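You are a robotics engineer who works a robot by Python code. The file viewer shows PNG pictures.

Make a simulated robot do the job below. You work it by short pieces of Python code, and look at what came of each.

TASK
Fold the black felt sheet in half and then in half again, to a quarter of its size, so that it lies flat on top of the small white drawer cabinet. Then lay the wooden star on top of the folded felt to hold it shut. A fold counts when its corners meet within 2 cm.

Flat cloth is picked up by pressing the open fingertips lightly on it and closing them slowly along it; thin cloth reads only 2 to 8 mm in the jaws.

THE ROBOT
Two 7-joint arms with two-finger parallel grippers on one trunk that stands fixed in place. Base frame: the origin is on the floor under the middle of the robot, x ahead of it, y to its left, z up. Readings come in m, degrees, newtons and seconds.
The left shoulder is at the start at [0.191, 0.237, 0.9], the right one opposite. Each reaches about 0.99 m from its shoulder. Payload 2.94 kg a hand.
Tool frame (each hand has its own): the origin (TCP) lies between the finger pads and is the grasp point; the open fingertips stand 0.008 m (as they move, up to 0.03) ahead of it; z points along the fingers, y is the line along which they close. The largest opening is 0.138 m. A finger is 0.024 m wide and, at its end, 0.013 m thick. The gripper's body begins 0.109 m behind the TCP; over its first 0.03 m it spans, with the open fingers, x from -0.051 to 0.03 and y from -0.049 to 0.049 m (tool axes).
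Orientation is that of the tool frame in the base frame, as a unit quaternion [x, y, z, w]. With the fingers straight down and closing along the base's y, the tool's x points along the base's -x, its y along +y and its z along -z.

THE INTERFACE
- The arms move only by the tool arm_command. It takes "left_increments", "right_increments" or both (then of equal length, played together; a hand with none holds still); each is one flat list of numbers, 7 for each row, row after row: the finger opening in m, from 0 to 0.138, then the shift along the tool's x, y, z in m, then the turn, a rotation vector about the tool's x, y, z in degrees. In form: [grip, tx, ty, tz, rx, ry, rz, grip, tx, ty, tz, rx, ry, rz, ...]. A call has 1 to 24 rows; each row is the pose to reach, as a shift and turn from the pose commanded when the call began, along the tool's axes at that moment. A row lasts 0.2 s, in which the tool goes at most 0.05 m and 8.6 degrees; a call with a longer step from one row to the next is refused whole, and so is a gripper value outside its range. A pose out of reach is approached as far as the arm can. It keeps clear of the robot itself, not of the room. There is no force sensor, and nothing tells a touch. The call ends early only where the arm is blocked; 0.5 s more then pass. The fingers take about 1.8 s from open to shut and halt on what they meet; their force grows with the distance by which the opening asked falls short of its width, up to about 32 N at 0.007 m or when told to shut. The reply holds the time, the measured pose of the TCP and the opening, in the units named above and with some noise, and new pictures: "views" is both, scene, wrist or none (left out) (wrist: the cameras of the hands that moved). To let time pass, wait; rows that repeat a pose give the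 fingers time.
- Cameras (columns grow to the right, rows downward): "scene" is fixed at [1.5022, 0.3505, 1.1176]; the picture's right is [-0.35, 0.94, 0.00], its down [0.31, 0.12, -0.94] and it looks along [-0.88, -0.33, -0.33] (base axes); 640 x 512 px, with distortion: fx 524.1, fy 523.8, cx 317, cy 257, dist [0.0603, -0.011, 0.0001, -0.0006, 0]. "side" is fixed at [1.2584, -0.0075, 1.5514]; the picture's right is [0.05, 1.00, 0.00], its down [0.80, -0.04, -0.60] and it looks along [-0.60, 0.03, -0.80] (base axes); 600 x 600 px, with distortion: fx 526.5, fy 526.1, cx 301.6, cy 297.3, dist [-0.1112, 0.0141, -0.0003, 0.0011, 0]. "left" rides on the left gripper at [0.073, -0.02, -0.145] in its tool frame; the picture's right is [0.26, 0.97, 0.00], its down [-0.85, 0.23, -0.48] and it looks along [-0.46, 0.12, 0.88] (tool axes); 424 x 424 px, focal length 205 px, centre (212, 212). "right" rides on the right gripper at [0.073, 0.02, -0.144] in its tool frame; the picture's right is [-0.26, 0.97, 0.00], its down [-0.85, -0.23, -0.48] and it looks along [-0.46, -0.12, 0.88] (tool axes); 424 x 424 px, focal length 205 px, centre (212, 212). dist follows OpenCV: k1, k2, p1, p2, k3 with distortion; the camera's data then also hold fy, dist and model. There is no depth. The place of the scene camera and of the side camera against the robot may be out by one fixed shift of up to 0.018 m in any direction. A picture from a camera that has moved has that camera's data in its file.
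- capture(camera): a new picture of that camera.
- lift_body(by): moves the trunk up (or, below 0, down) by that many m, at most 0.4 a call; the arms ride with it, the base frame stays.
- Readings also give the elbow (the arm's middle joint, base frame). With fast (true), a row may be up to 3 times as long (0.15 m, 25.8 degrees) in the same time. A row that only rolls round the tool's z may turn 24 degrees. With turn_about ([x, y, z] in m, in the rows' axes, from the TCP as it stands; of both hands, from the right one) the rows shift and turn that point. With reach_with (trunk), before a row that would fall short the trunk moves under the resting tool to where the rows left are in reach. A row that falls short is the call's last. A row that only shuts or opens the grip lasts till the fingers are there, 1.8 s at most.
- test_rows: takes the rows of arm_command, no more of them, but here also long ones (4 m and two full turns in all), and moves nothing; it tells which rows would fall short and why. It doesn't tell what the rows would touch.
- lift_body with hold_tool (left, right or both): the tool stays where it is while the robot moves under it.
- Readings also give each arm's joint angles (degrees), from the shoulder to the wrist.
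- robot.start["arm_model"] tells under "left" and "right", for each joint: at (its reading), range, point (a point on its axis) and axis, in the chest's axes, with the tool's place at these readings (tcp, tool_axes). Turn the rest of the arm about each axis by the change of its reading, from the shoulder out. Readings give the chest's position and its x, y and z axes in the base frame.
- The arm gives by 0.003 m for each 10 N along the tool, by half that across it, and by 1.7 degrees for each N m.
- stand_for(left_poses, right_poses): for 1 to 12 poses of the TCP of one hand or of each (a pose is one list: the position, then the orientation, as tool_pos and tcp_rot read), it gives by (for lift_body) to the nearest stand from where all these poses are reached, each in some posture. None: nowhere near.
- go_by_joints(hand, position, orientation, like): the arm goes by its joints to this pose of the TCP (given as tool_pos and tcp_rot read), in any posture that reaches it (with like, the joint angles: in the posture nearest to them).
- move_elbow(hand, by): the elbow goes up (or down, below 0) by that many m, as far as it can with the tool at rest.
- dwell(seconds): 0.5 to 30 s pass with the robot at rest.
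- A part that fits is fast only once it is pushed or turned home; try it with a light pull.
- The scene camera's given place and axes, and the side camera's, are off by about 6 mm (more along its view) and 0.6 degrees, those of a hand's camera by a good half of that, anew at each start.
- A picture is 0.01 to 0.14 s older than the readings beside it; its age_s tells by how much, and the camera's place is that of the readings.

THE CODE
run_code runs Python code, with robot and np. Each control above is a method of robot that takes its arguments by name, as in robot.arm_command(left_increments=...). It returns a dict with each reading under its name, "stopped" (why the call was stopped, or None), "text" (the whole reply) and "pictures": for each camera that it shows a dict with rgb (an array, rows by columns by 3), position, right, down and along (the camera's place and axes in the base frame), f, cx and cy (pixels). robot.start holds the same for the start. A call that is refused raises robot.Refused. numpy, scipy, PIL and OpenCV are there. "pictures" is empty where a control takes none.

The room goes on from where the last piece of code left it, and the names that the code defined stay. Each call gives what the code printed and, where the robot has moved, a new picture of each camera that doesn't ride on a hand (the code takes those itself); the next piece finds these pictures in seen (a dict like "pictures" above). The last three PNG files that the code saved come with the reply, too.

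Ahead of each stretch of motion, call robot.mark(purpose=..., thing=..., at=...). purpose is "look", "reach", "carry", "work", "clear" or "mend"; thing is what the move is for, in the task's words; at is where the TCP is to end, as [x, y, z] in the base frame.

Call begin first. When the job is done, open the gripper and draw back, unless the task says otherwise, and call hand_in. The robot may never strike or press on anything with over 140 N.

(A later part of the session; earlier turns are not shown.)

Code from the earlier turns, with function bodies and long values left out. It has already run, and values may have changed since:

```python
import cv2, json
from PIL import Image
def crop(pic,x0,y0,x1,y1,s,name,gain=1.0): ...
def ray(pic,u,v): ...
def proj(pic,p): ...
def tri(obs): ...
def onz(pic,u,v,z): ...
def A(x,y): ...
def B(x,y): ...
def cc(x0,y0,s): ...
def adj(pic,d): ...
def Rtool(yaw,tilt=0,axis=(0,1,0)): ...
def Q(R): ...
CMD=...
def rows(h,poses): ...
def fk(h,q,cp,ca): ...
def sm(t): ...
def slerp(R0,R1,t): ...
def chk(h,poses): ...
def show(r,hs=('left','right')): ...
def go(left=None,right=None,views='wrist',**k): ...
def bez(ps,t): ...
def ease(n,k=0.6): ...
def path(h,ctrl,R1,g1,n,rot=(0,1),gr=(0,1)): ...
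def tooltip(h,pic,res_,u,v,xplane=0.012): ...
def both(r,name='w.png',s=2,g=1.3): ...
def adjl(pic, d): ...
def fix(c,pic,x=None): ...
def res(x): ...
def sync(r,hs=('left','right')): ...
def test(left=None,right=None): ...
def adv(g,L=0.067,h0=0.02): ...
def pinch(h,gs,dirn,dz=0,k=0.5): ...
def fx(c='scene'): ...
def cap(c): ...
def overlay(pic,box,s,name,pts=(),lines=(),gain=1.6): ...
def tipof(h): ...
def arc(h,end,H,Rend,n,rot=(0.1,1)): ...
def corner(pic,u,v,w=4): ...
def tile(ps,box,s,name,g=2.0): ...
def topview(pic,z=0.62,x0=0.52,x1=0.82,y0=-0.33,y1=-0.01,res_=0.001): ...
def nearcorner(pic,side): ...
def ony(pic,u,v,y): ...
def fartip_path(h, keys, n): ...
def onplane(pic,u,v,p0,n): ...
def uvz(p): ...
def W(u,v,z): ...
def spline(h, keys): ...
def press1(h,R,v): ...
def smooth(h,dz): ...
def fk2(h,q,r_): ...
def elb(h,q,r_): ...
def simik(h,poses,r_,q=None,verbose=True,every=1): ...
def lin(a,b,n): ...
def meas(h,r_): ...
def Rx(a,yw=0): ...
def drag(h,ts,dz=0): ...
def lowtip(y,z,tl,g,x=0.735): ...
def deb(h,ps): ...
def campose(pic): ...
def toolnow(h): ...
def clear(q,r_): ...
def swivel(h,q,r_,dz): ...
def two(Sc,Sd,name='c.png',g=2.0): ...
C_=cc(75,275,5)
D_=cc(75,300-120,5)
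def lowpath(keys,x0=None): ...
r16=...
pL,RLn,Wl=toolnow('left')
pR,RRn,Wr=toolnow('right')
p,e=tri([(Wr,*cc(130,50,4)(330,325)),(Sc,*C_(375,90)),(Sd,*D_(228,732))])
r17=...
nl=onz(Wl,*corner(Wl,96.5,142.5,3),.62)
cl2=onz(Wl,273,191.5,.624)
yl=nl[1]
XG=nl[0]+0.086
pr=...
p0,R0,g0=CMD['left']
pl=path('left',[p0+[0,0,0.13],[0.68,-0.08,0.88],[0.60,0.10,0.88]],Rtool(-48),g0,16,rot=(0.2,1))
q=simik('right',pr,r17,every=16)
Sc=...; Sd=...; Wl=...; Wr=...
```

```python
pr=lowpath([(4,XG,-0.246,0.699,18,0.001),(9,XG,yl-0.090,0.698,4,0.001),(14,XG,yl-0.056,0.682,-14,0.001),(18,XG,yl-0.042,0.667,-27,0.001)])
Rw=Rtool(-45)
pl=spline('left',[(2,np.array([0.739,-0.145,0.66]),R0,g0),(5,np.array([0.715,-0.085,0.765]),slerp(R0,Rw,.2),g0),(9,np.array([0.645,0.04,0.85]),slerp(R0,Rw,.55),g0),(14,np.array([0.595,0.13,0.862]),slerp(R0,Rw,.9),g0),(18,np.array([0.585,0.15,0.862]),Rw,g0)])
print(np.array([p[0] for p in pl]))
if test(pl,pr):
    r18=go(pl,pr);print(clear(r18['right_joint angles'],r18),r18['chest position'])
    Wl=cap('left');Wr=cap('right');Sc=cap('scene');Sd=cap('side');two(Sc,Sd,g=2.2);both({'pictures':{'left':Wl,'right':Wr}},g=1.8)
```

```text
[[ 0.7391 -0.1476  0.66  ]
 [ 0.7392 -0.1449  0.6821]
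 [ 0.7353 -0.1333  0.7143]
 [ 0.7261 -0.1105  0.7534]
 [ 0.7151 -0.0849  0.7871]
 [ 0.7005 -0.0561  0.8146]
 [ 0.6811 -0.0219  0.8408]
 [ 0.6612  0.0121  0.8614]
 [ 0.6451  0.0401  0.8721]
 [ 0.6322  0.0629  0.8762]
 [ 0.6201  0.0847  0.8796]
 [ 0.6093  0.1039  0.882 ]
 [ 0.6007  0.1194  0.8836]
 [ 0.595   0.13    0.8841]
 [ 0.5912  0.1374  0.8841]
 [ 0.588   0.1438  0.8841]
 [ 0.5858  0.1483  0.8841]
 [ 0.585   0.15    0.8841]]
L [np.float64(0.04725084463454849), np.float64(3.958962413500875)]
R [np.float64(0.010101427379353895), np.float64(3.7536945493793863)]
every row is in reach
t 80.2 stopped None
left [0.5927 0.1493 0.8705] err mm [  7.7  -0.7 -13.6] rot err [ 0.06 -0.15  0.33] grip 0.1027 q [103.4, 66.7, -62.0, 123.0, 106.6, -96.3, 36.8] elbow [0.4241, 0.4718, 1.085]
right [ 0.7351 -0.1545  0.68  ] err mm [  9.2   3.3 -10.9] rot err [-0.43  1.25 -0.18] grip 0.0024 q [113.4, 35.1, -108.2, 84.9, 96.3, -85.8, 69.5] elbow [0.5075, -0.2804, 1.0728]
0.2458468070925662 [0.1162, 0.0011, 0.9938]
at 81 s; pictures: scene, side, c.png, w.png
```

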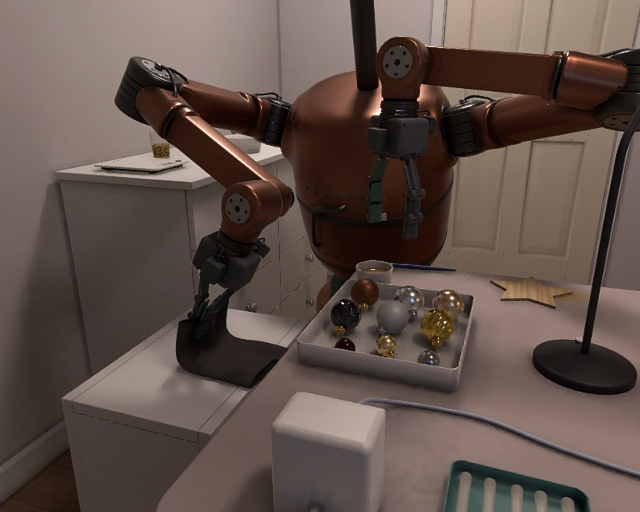

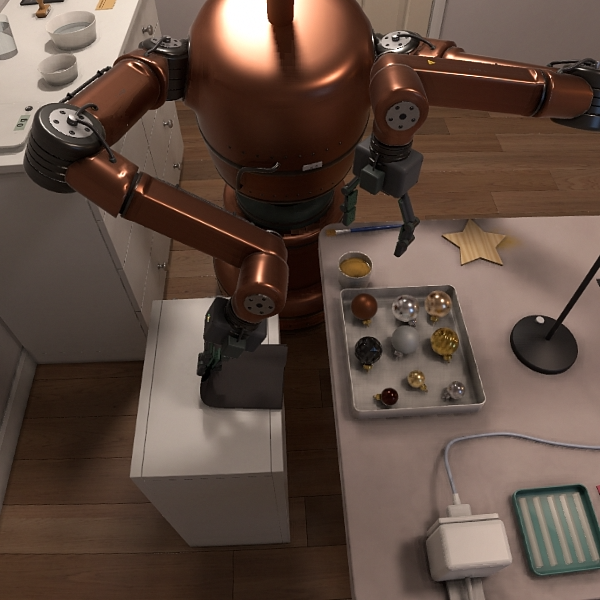

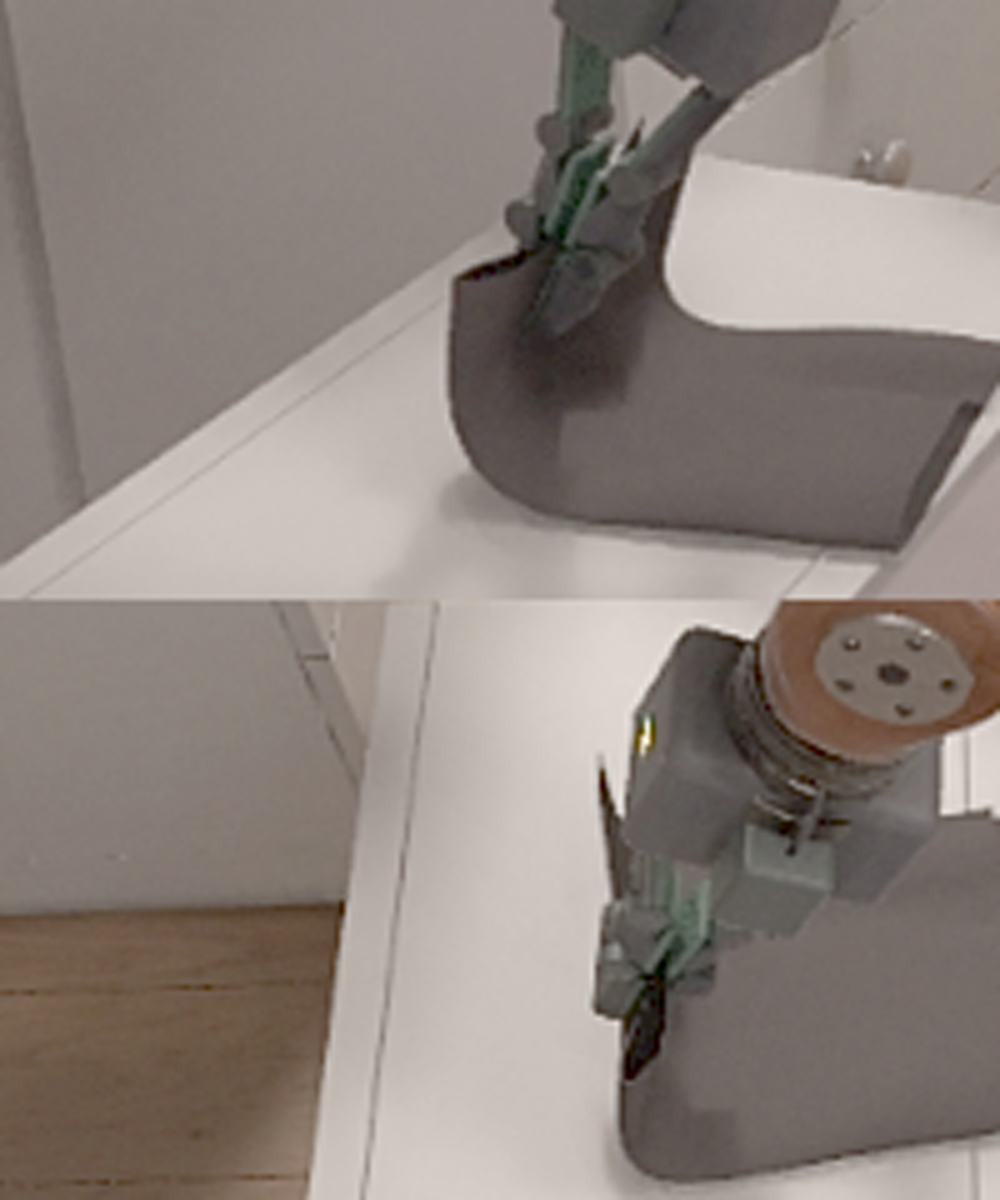

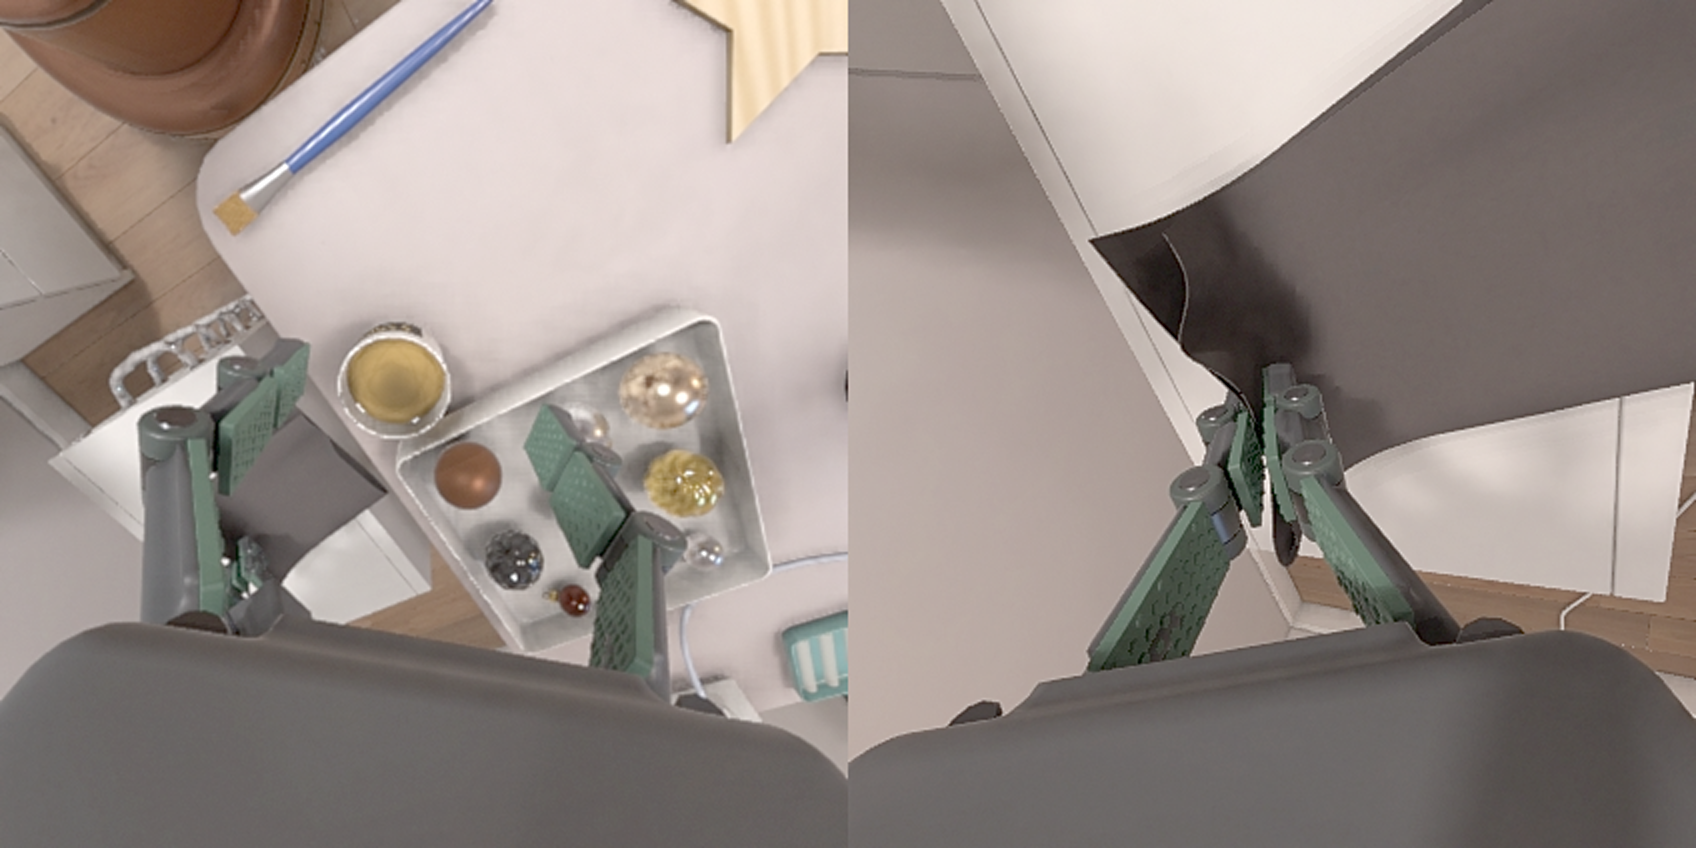

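```python
pL,RLn,Wl=toolnow('left');pR,RRn,Wr=toolnow('right');print(pL,pR,r18['left_tool_pos'],r18['right_tool_pos'])
print('crease L',onz(Wr,423,191,.624),onz(Sd,283,409,.624),onz(Wl,193,245,.624))
print('NL',onz(Sd,287,345,.62))
print('near edge',[onz(Wr,*p,.62) for p in[(305,0),(260,40),(215,76)]])
crop(Sd,185,320,305,425,8,'a.png',2.2)
crop(Wr,100,80,300,300,4,'b.png',2.4)
```

```text
[0.612  0.1556 0.8772] [ 0.7558 -0.1633  0.6912] [0.5927, 0.1493, 0.8705] [0.7351, -0.1545, 0.68]
crease L [ 0.7818 -0.0232  0.624 ] [ 0.831  -0.0255  0.624 ] [ 0.7964 -0.0004  0.624 ]
NL [ 0.6846 -0.0118  0.62  ]
near edge [array([ 0.6466, -0.0929,  0.62  ]), array([ 0.6559, -0.1232,  0.62  ]), array([ 0.666 , -0.1639,  0.62  ])]
at 84 s; pictures: a.png, b.png
```

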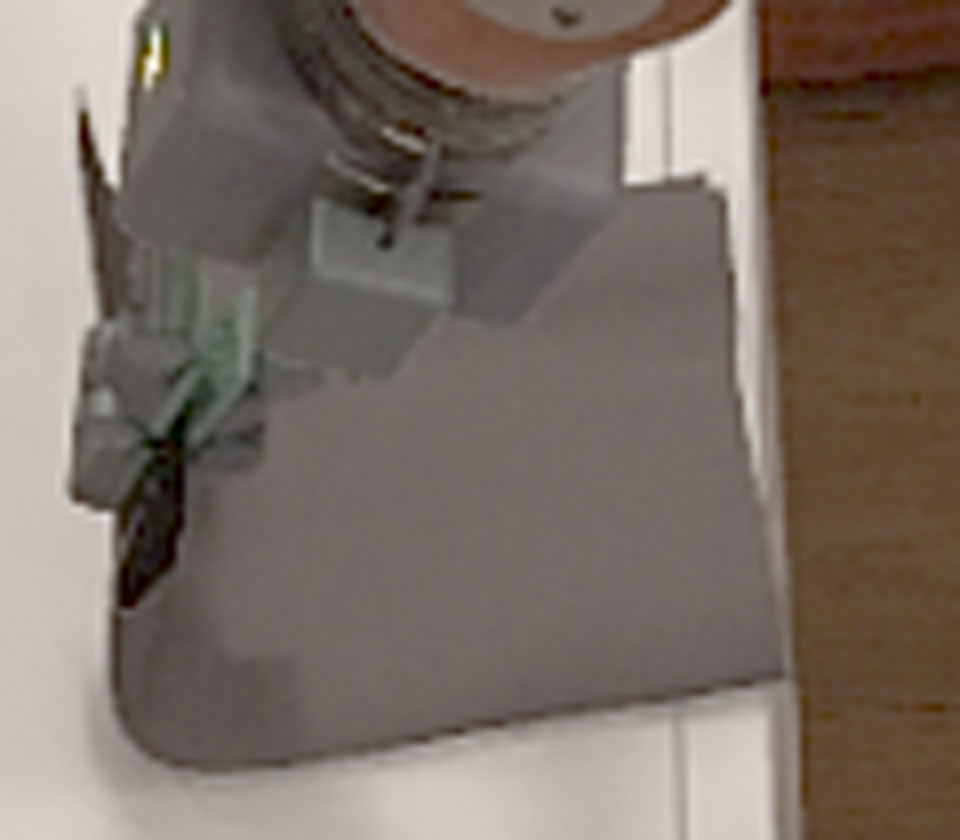

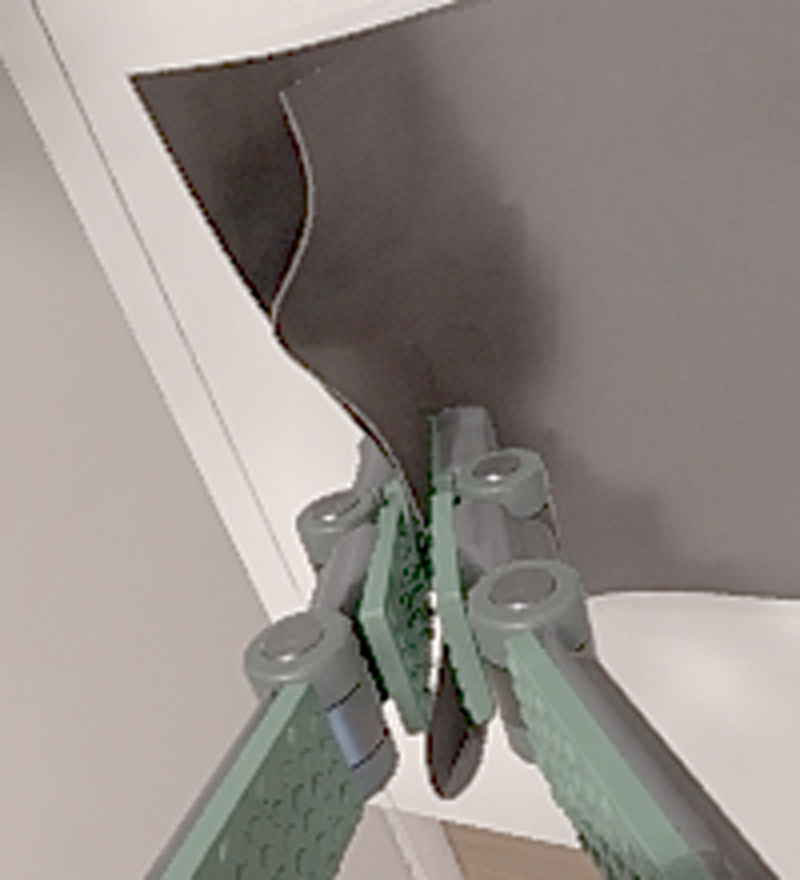

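```python
r19=robot.dwell(seconds=1.0);show(r19);print(r19['chest position'],r19['chest axes'][0])
for i in range(3):
    pR,RRn,Wr=toolnow('right');print(pR)
pL,RLn,Wl=toolnow('left');print(pL)
Sc=cap('scene');Sd=cap('side')
crop(Sd,185,320,305,425,8,'a.png',2.2);both({'pictures':{'left':Wl,'right':Wr}},g=1.8)
```

```text
t 88.2 stopped None
left [0.5961 0.1518 0.8778] err mm [11.1  1.8 -6.3] rot err [-1.07 -0.8   0.84] grip 0.1027 q [107.5, 73.9, -57.4, 137.3, 111.7, -94.0, 46.2] elbow [0.3855, 0.502, 1.1174]
right [ 0.7448 -0.1611  0.6894] err mm [18.9 -3.3 -1.5] rot err [-0.43 -0.33 -0.87] grip 0.0024 q [119.2, 43.7, -107.5, 104.2, 93.6, -86.3, 82.9] elbow [0.4853, -0.3255, 1.1258]
[0.1947, 0.0021, 0.998] [0.935, -0.0001, -0.3546]
[ 0.7441 -0.1598  0.6894]
[ 0.7394 -0.1599  0.6894]
[ 0.7352 -0.1571  0.6898]
[0.5835 0.1512 0.8777]
at 90 s; pictures: scene, side, a.png, w.png
```

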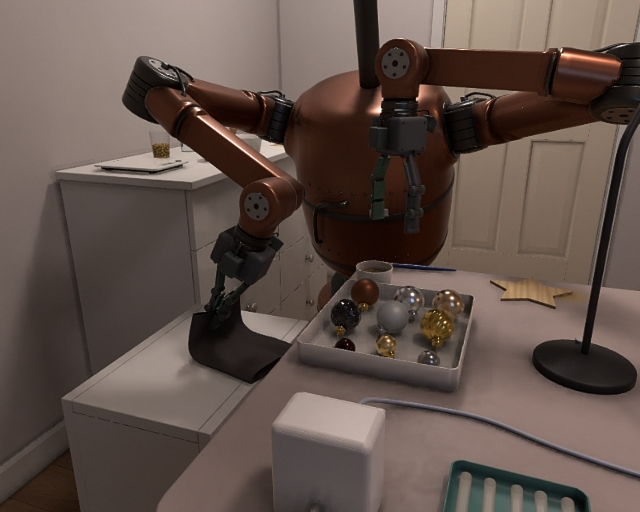

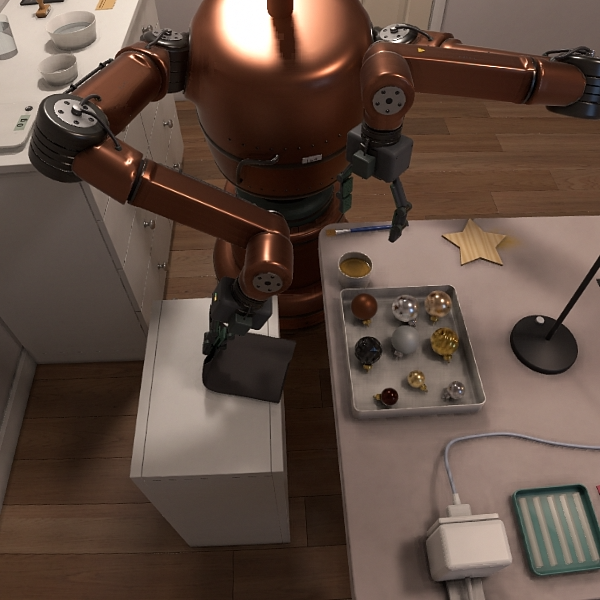

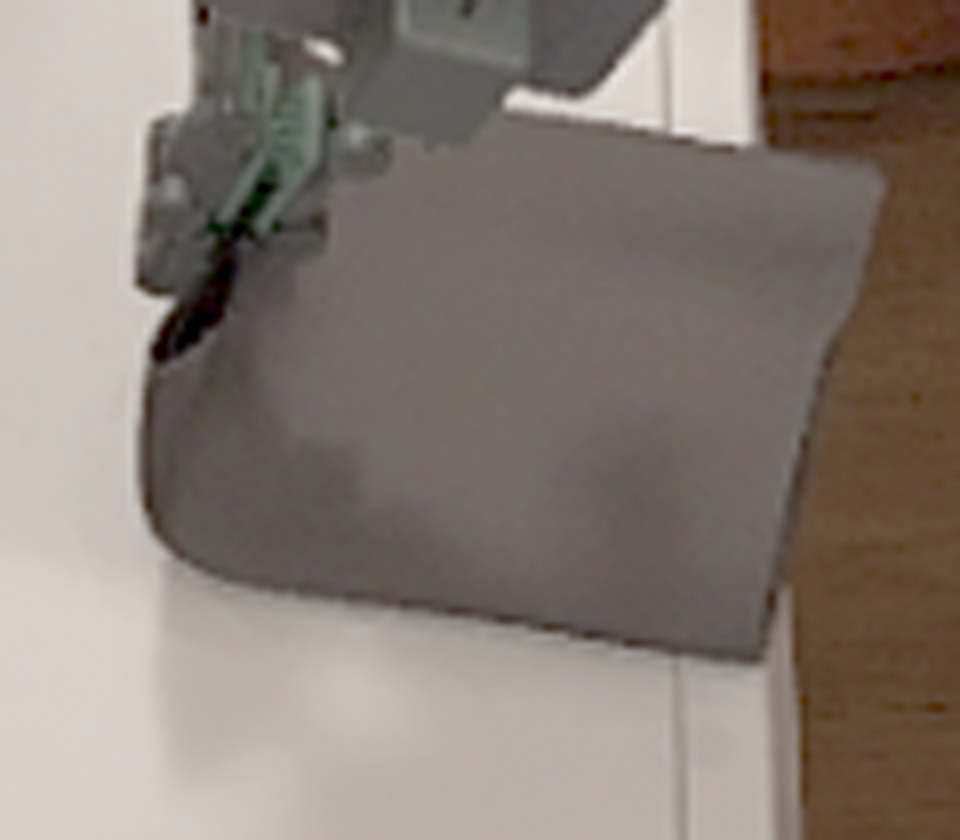

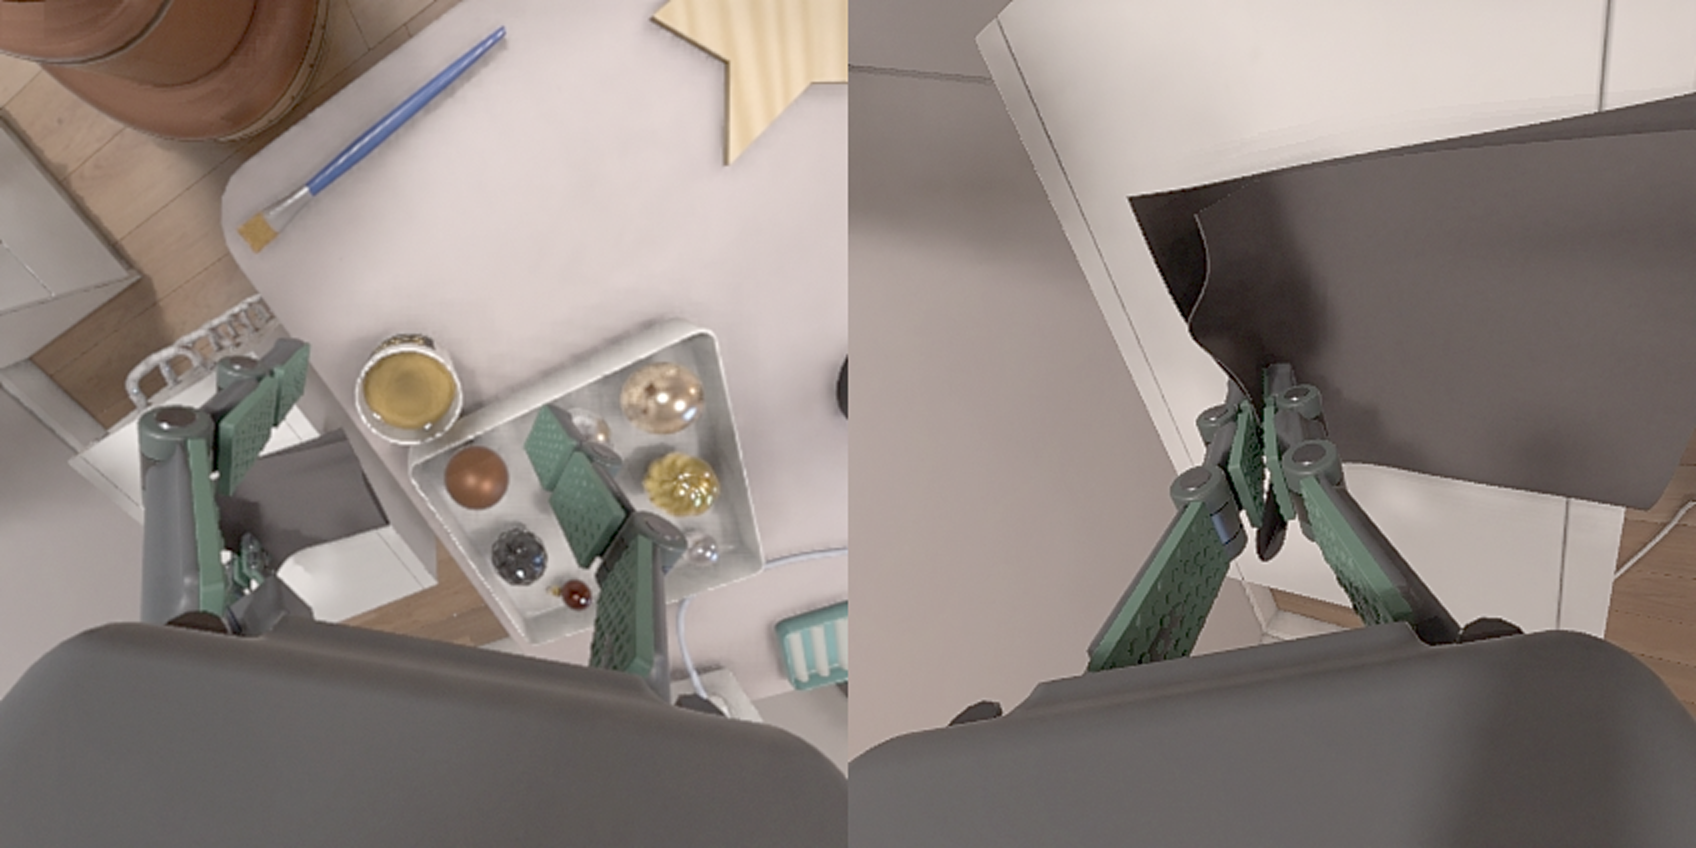

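```python
for i in range(8):
    r19=robot.dwell(seconds=0.5)
    print(r19['clock'],r19['chest position'],round(np.degrees(np.arcsin(r19['chest axes'][2][0])),2),np.round((np.array(r19['right_tool_pos'])-CMD['right'][0])*1000),np.round((np.array(r19['left_tool_pos'])-CMD['left'][0])*1000),r19['left_joint angles'],r19['right_joint angles'][3],r19['trunk travel left (down, up)'])
```

```text
93.1 [0.1539, -0.0, 0.9967] 18.4 [15. -3. -0.] [ 7.  1. -6.] [105.0, 70.8, -59.2, 131.1, 108.9, -95.4, 43.1] 95.7 [-0.165, 0.569]
93.7 [0.1603, 0.0014, 0.9977] 18.77 [ 7.  1. -1.] [-1.  1. -7.] [105.4, 71.4, -58.4, 133.4, 109.7, -95.2, 44.1] 99.3 [-0.165, 0.569]
94.4 [0.1537, 0.0007, 0.9963] 18.42 [-5.  3. -0.] [-9. -1. -6.] [105.2, 71.2, -58.4, 134.0, 109.7, -95.2, 43.7] 99.9 [-0.165, 0.569]
95.0 [0.133, 0.0007, 0.9958] 17.2 [-18.   5.  -2.] [-19.  -3.  -8.] [104.5, 69.9, -59.4, 132.1, 108.6, -95.6, 41.6] 97.3 [-0.165, 0.569]
95.7 [0.1005, 0.0005, 0.9943] 15.3 [-7.  1.  3.] [-11.   1.  -3.] [102.9, 67.5, -61.1, 124.8, 106.8, -96.0, 37.4] 87.4 [-0.165, 0.569]
96.4 [0.1028, 0.0012, 0.9947] 15.36 [ 4.  0. -6.] [ 1.  0. -9.] [102.4, 66.6, -61.7, 122.6, 106.0, -96.1, 36.0] 84.2 [-0.165, 0.569]
97.0 [0.1202, 0.0007, 0.9958] 16.45 [ 4.  2. -3.] [-1.  0. -9.] [103.2, 68.2, -60.7, 126.4, 106.9, -95.8, 38.5] 89.5 [-0.165, 0.569]
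97.7 [0.1275, 0.0001, 0.9968] 16.91 [ 3.  0. -2.] [-2. -0. -9.] [103.5, 69.1, -60.2, 128.4, 107.4, -95.7, 39.9] 92.1 [-0.165, 0.569]
at 98 s; pictures: scene, side
```

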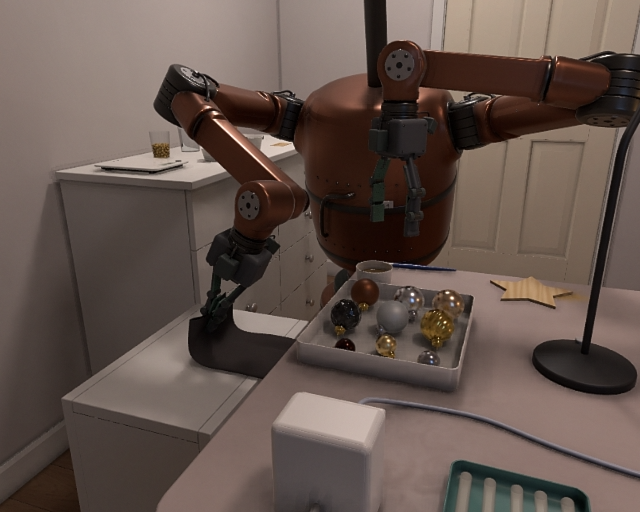

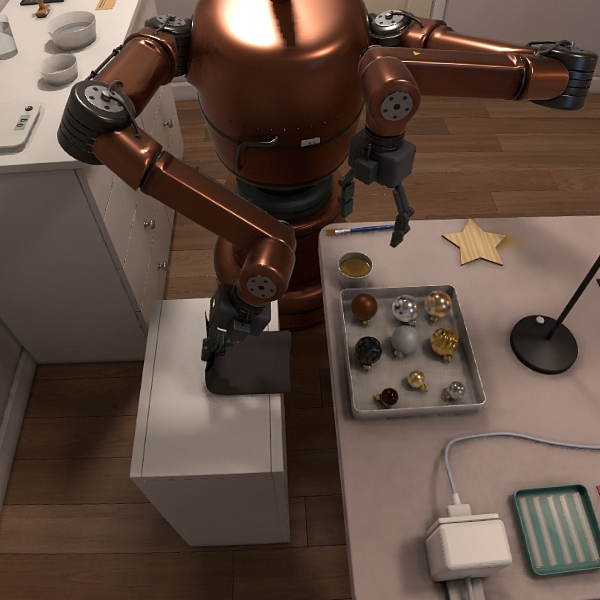

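```python
def boxd(p,lo,hi): return np.linalg.norm(np.maximum(np.maximum(np.array(lo)-p,p-np.array(hi)),0))
OBST=[([0.455,0.058,0.66],[1.3,1.2,0.74]),([0.64,0.083,0.7],[0.93,0.33,0.80]),([0.57,0.085,0.7],[0.65,0.163,0.79])]
def handclear(poses,h='left'):
    m=9
    for p,R,g in poses:
        pts=[(np.array([0.073,-0.02 if h=='left' else 0.02,-0.15]),0.024),(np.array([0,0,-0.257]),0.055),(np.array([0,0,-0.2]),0.045)]
        pts+=[(np.array([0,s*(g/2+.007),adv(g)-0.005]),0.014) for s in(1,-1)]
        pts+=[(np.array([a,b,c]),0.0) for a in(-0.03,0.03) for b in(-.05,.05) for c in(-.109,-.17)]
        for v,rad in pts:
            for lo,hi in OBST: m=min(m,boxd(p+R@v,lo,hi)-rad)
    return m
def RLp(t): return Rtool(-90,-t,(1,0,0))
def tip2tcp(tip,R,g): return np.array(tip,float)-R[:,2]*adv(g)
def path(h,ctrl,R1,g1,n,rot=(0,1),gr=(0,1),k=0.6):
    p0,R0,g0=CMD[h]
    f=lambda t,w:float(np.clip((t-w[0])/(w[1]-w[0]),0,1))
    return deb(h,[(bez([p0]+list(ctrl),t),slerp(R0,R1,f(t,rot)),g0+(g1-g0)*f(t,gr)) for t in ease(n,k)])
CMD['left'][0]=CMD['left'][0]+[0,0,-0.008]
XG=0.702
pr=lowpath([(5,0.721,-0.200,0.683,-15,0.001),(12,0.711,-0.255,0.697,2,0.001),(19,0.704,-0.287,0.700,9,0.001),(24,XG,-0.292,0.700,10,0.001)])
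gL=0.103
pe=tip2tcp([0.688,-0.158,0.672],RLp(38),gL)
pl=path('left',[[0.61,0.06,0.89],[0.675,-0.145,0.86],pe],RLp(38),gL,24,rot=(0.05,0.95),k=0.35)
print(handclear(pl),handclear([(tip2tcp([0.688,-0.158,0.622],RLp(38),gL),RLp(38),gL)]))
q=simik('right',pr,r19,every=24);print(clear(q,r19));simik('left',pl,r19,every=8)
ok=test(pl,pr)
# later poses, for the hands' clearance from each other
pin=(tip2tcp([0.688,-0.158,0.622],RLp(38),gL),RLp(38),gL)
for tl,g,z in((0,0.001,0.63),(5,0.001,0.63),(8,0.05,0.626),(15,0.05,0.626),(20,0.05,0.626)):
    e=lowtip(-0.184,z,tl,g,XG);print(tl,g,end=' ')
    print(robot.test_rows(left_increments=rows('left',[pl[11],pl[-1],pin,pin]),right_increments=rows('right',[pr[11],pr[-1],pr[-1],e]))['text'])
```

```text
0.033196639266173875 0.025883516440312317
0 [ 0.725 -0.164  0.695] [ 115.   42. -107.   95.   95.  -84.   74.] elbow [ 0.495 -0.319  1.096] 
23 [ 0.702 -0.296  0.727] [107.  78. -97. 106. 107. -64.  45.] elbow [ 0.379 -0.498  1.102] 
0.20176671549258496
0 [0.587 0.142 0.877] [104.  67. -61. 126. 108. -97.  40.] elbow [0.422 0.477 1.098] 
8 [0.623 0.025 0.87 ] [102.  56. -59. 120.  99. -86.  29.] elbow [0.468 0.43  1.07 ] 
16 [ 0.669 -0.108  0.796] [ 93.  41. -62. 108.  86. -69.   7.] elbow [0.505 0.369 0.993] 
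23 [ 0.688 -0.144  0.689] [ 83.  35. -65.  98.  82. -56. -15.] elbow [0.5   0.351 0.92 ] 
L [np.float64(0.020923270338720427), np.float64(3.1656025851358605)]
R [np.float64(0.010325516818487491), np.float64(2.759608232758385)]
every row is in reach
0 0.001 every row is in reach
5 0.001 every row is in reach
8 0.05 every row is in reach
15 0.05 every row is in reach
20 0.05 every row is in reach
at 102 s; pictures: scene, side
```

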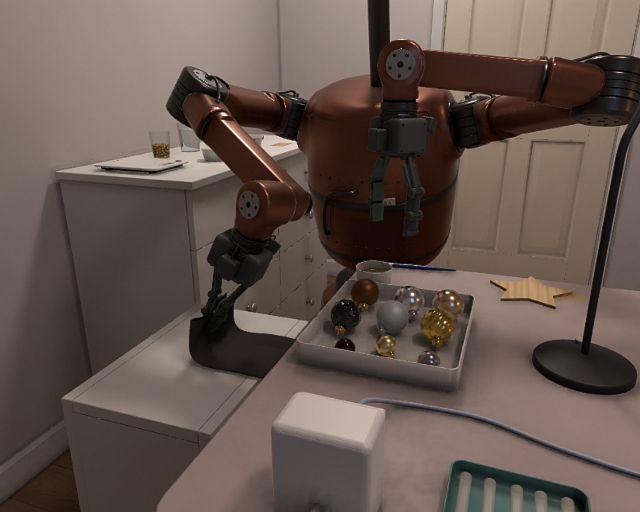

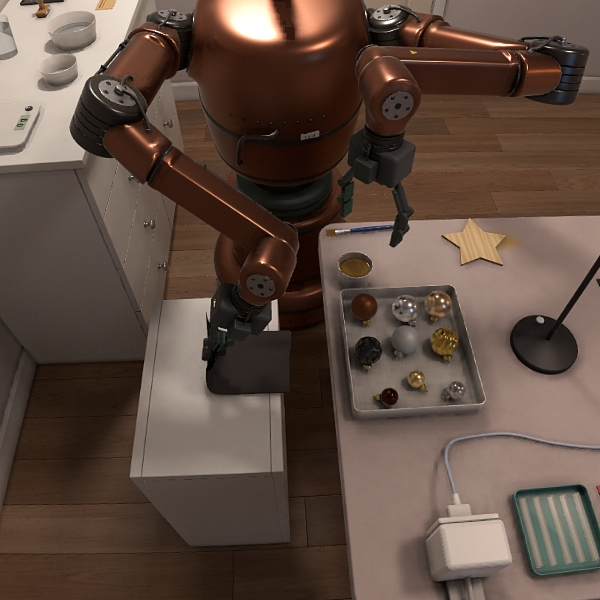

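```python
def armclear(q,r_):
    _,_,pts=fk2('left',q,r_);m=9
    for a_,b_,rad in((pts[2],pts[3],0.055),(pts[3],pts[3],0.08),(pts[3],pts[4],0.06),(pts[4],pts[5],0.052)):
        for p in np.linspace(a_,b_,15):
            for lo,hi in OBST: m=min(m,boxd(p,lo,hi)-rad)
    return m
for dz in(0,0.06,0.10):
  for tl in(38,32):
    q=swivel('left',r19['left_joint angles'],r19,dz) if dz else np.array(r19['left_joint angles'])
    pin=(tip2tcp([0.688,-0.158,0.622],RLp(tl),gL),RLp(tl),gL)
    q=simik('left',pl[::2]+lin(pl[-1],pin,3),r19,q,verbose=False);print(dz,tl,np.round(q),np.round(fk2('left',q,r19)[2][3:6],3).tolist(),round(armclear(q,r19),3))
```

```text
0 38 [ 80.  33. -67.  95.  80. -53. -17.] [[0.515, 0.327, 0.866], [0.57, 0.227, 0.855], [0.688, 0.014, 0.842]] -0.006
0 32 [ 84.  31. -69.  94.  79. -58. -14.] [[0.525, 0.309, 0.883], [0.577, 0.207, 0.871], [0.688, -0.01, 0.859]] 0.012
0.06 38 [ 89.  36. -80.  95.  87. -42. -16.] [[0.532, 0.327, 0.925], [0.583, 0.227, 0.897], [0.688, 0.014, 0.842]] 0.006
0.06 32 [ 93.  34. -82.  94.  87. -47. -12.] [[0.54, 0.306, 0.941], [0.588, 0.205, 0.913], [0.688, -0.01, 0.859]] 0.028
0.1 38 [ 97.  36. -90.  95.  94. -34. -16.] [[0.542, 0.317, 0.967], [0.589, 0.22, 0.928], [0.688, 0.014, 0.842]] 0.013
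0.1 32 [100.  34. -92.  94.  93. -39. -12.] [[0.547, 0.295, 0.984], [0.593, 0.197, 0.945], [0.688, -0.01, 0.859]] 0.038
at 102 s; pictures: none, as the robot has not moved
```

```python
robot.mark(purpose="mend",thing="black felt sheet: draw it back and pin its left edge",at=[0.688,-0.155,0.64])
r20=robot.move_elbow(hand='left',by=0.10);show(r20);print(r20['chest position'])
TL=32
pr=lowpath([(5,0.721,-0.200,0.683,-15,0.001),(12,0.711,-0.258,0.697,2,0.001),(19,0.704,-0.293,0.700,10,0.001),(24,XG,-0.298,0.700,12,0.001)])
pe=tip2tcp([0.688,-0.162,0.674],RLp(TL),gL)
pl=path('left',[[0.61,0.06,0.89],[0.675,-0.15,0.86],pe],RLp(TL),gL,24,rot=(0.05,0.95),k=0.35)
q=np.array(r20['left_joint angles']);ac=[]
for i in range(0,24,3): q=simik('left',pl[i:i+3],r20,q,verbose=False);ac.append(round(armclear(q,r20),3))
print(ac,handclear(pl))
if min(ac)>0.04 and test(pl,pr):
    r21=go(pl,pr);print(r21['chest position'],armclear(r21['left_joint angles'],r21),clear(r21['right_joint angles'],r21))
    both(r21,g=1.8)
```

```text
t 103.5 stopped None
left [0.5771 0.1492 0.8794] err mm [-7.9 -0.8  3.3] rot err [-0.48 -1.17  0.18] grip 0.1027 q [128.9, 69.5, -94.2, 122.7, 114.2, -78.0, 30.1] elbow [0.3887, 0.4574, 1.1904]
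right [ 0.7231 -0.1563  0.6924] err mm [-2.8  1.5  1.5] rot err [-0.41 -0.58  0.02] grip 0.0024 q [113.1, 35.5, -108.1, 85.2, 95.5, -85.3, 69.7] elbow [0.5043, -0.2841, 1.0722]
[0.0936, 0.0, 0.9931]
[np.float64(0.287), np.float64(0.284), np.float64(0.272), np.float64(0.251), np.float64(0.22), np.float64(0.177), np.float64(0.127), np.float64(0.084)] 0.04150837385954993
L [np.float64(0.021238010245963182), np.float64(2.97421717929919)]
R [np.float64(0.010768572663411295), np.float64(2.714671400882781)]
every row is in reach
t 112.4 stopped None
left [ 0.6861 -0.1501  0.7   ] err mm [-1.9  0.2  7.2] rot err [ 0.08 -0.63 -0.16] grip 0.1027 q [104.7, 40.7, -87.4, 111.8, 80.4, -44.3, 6.0] elbow [0.5027, 0.3269, 1.0449]
right [ 0.7    -0.3011  0.7278] err mm [-2.   2.   1.2] rot err [ 0.06 -0.35  0.08] grip 0.003 q [108.3, 89.7, -94.7, 121.7, 103.5, -62.0, 50.2] elbow [0.308, -0.5609, 1.1167]
[0.1997, -0.0008, 0.998] 0.08412041576996676 0.19654418959129719
at 113 s; pictures: scene, side, w.png
```

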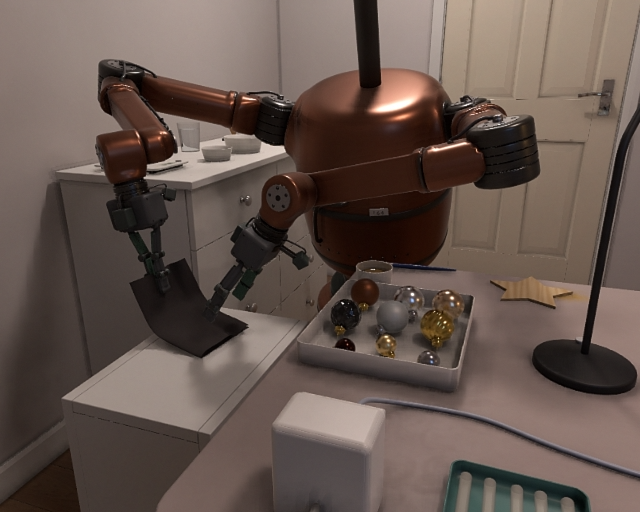

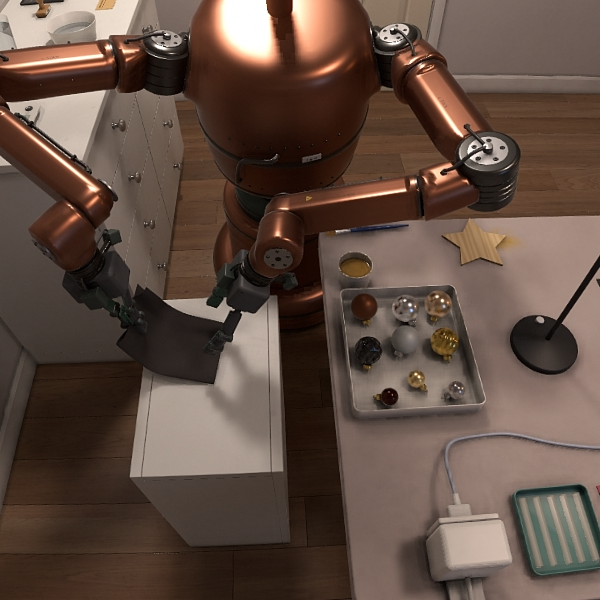

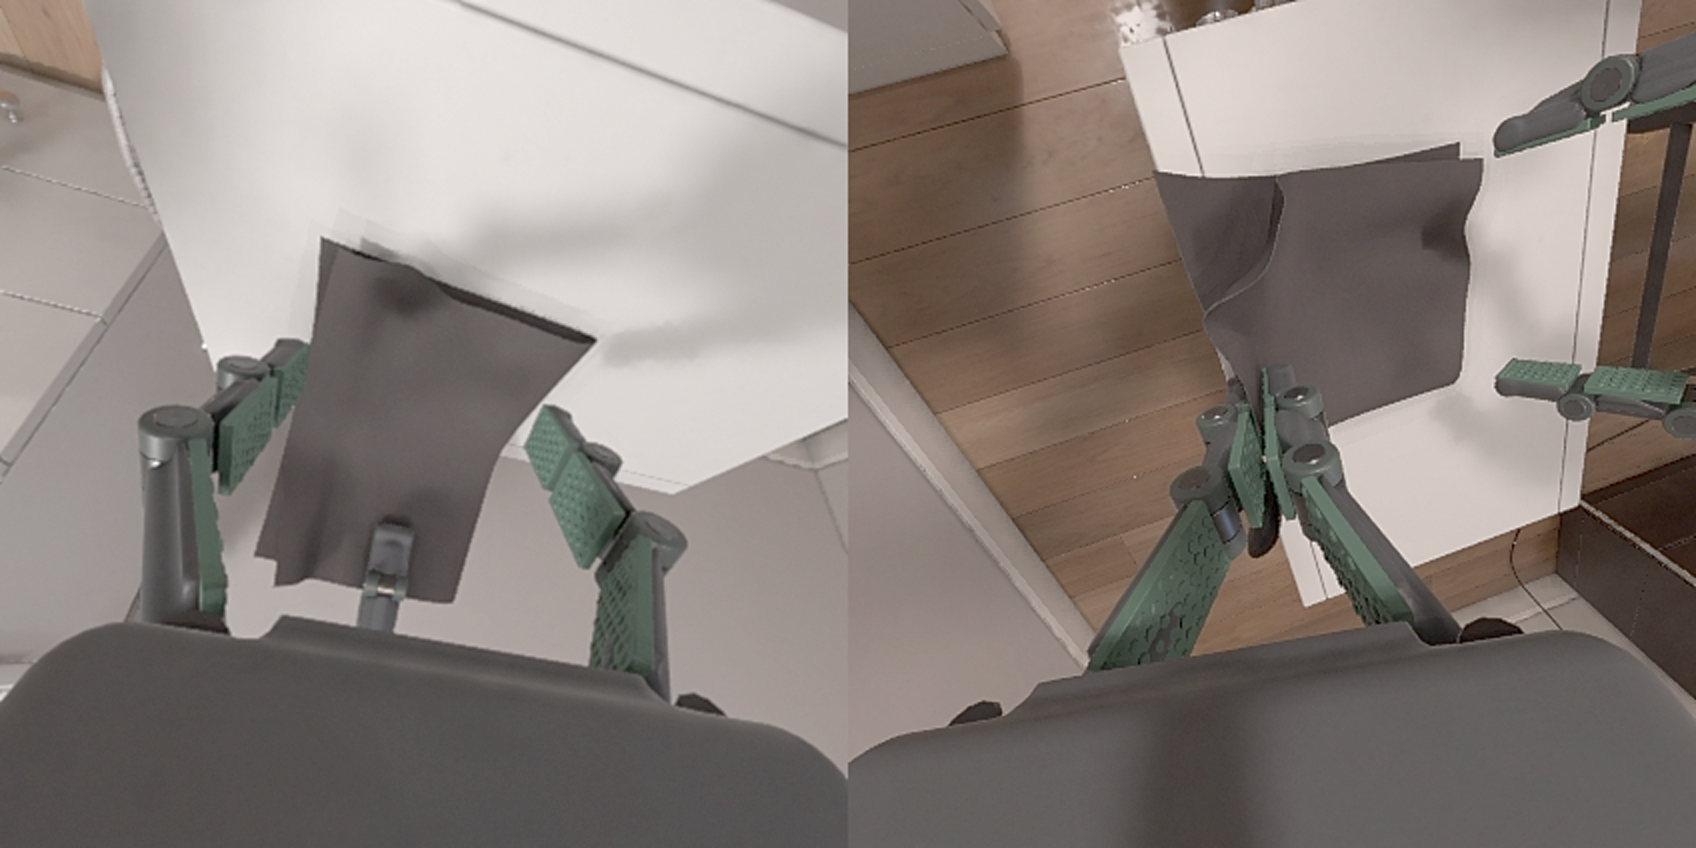

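```python
def settle(tol=0.0025,mx=14):
    H=[]
    for i in range(mx):
        r_=robot.dwell(seconds=0.5);H.append(r_['left_tool_pos']+r_['right_tool_pos']+r_['chest position'])
        if len(H)>=3 and np.ptp(np.array(H[-3:]),axis=0).max()<tol*1.6:break
    print(np.array(H));return r_
pL,RLn,Wl=toolnow('left');pR,RRn,Wr=toolnow('right');print(pL,pR)
pL,RLn,Wl=toolnow('left');pR,RRn,Wr=toolnow('right');print(pL,pR)
Sc=cap('scene');Sd=cap('side')
def two(Sc,Sd,name='c.png',g=2.0):
    im=np.vstack([Sc['rgb'][255:385,95:295],Sd['rgb'][280:410,95:295]]).astype(float);im=(255*(im/255)**(1/g)).astype(np.uint8)
    Image.fromarray(cv2.resize(im,None,fx=5,fy=5,interpolation=cv2.INTER_CUBIC)).save(name)
C_=cc(95,255,5);D_=cc(95,280-130,5)
two(Sc,Sd)
crop(Wl,110,100,320,315,5,'a.png',2.0)
crop(Wr,140,55,350,230,5,'b.png',2.0)
```

```text
[ 0.7309 -0.1402  0.6897] [ 0.7391 -0.301   0.7192]
[ 0.7205 -0.1441  0.6902] [ 0.7066 -0.3009  0.7301]
at 117 s; pictures: c.png, a.png, b.png
```

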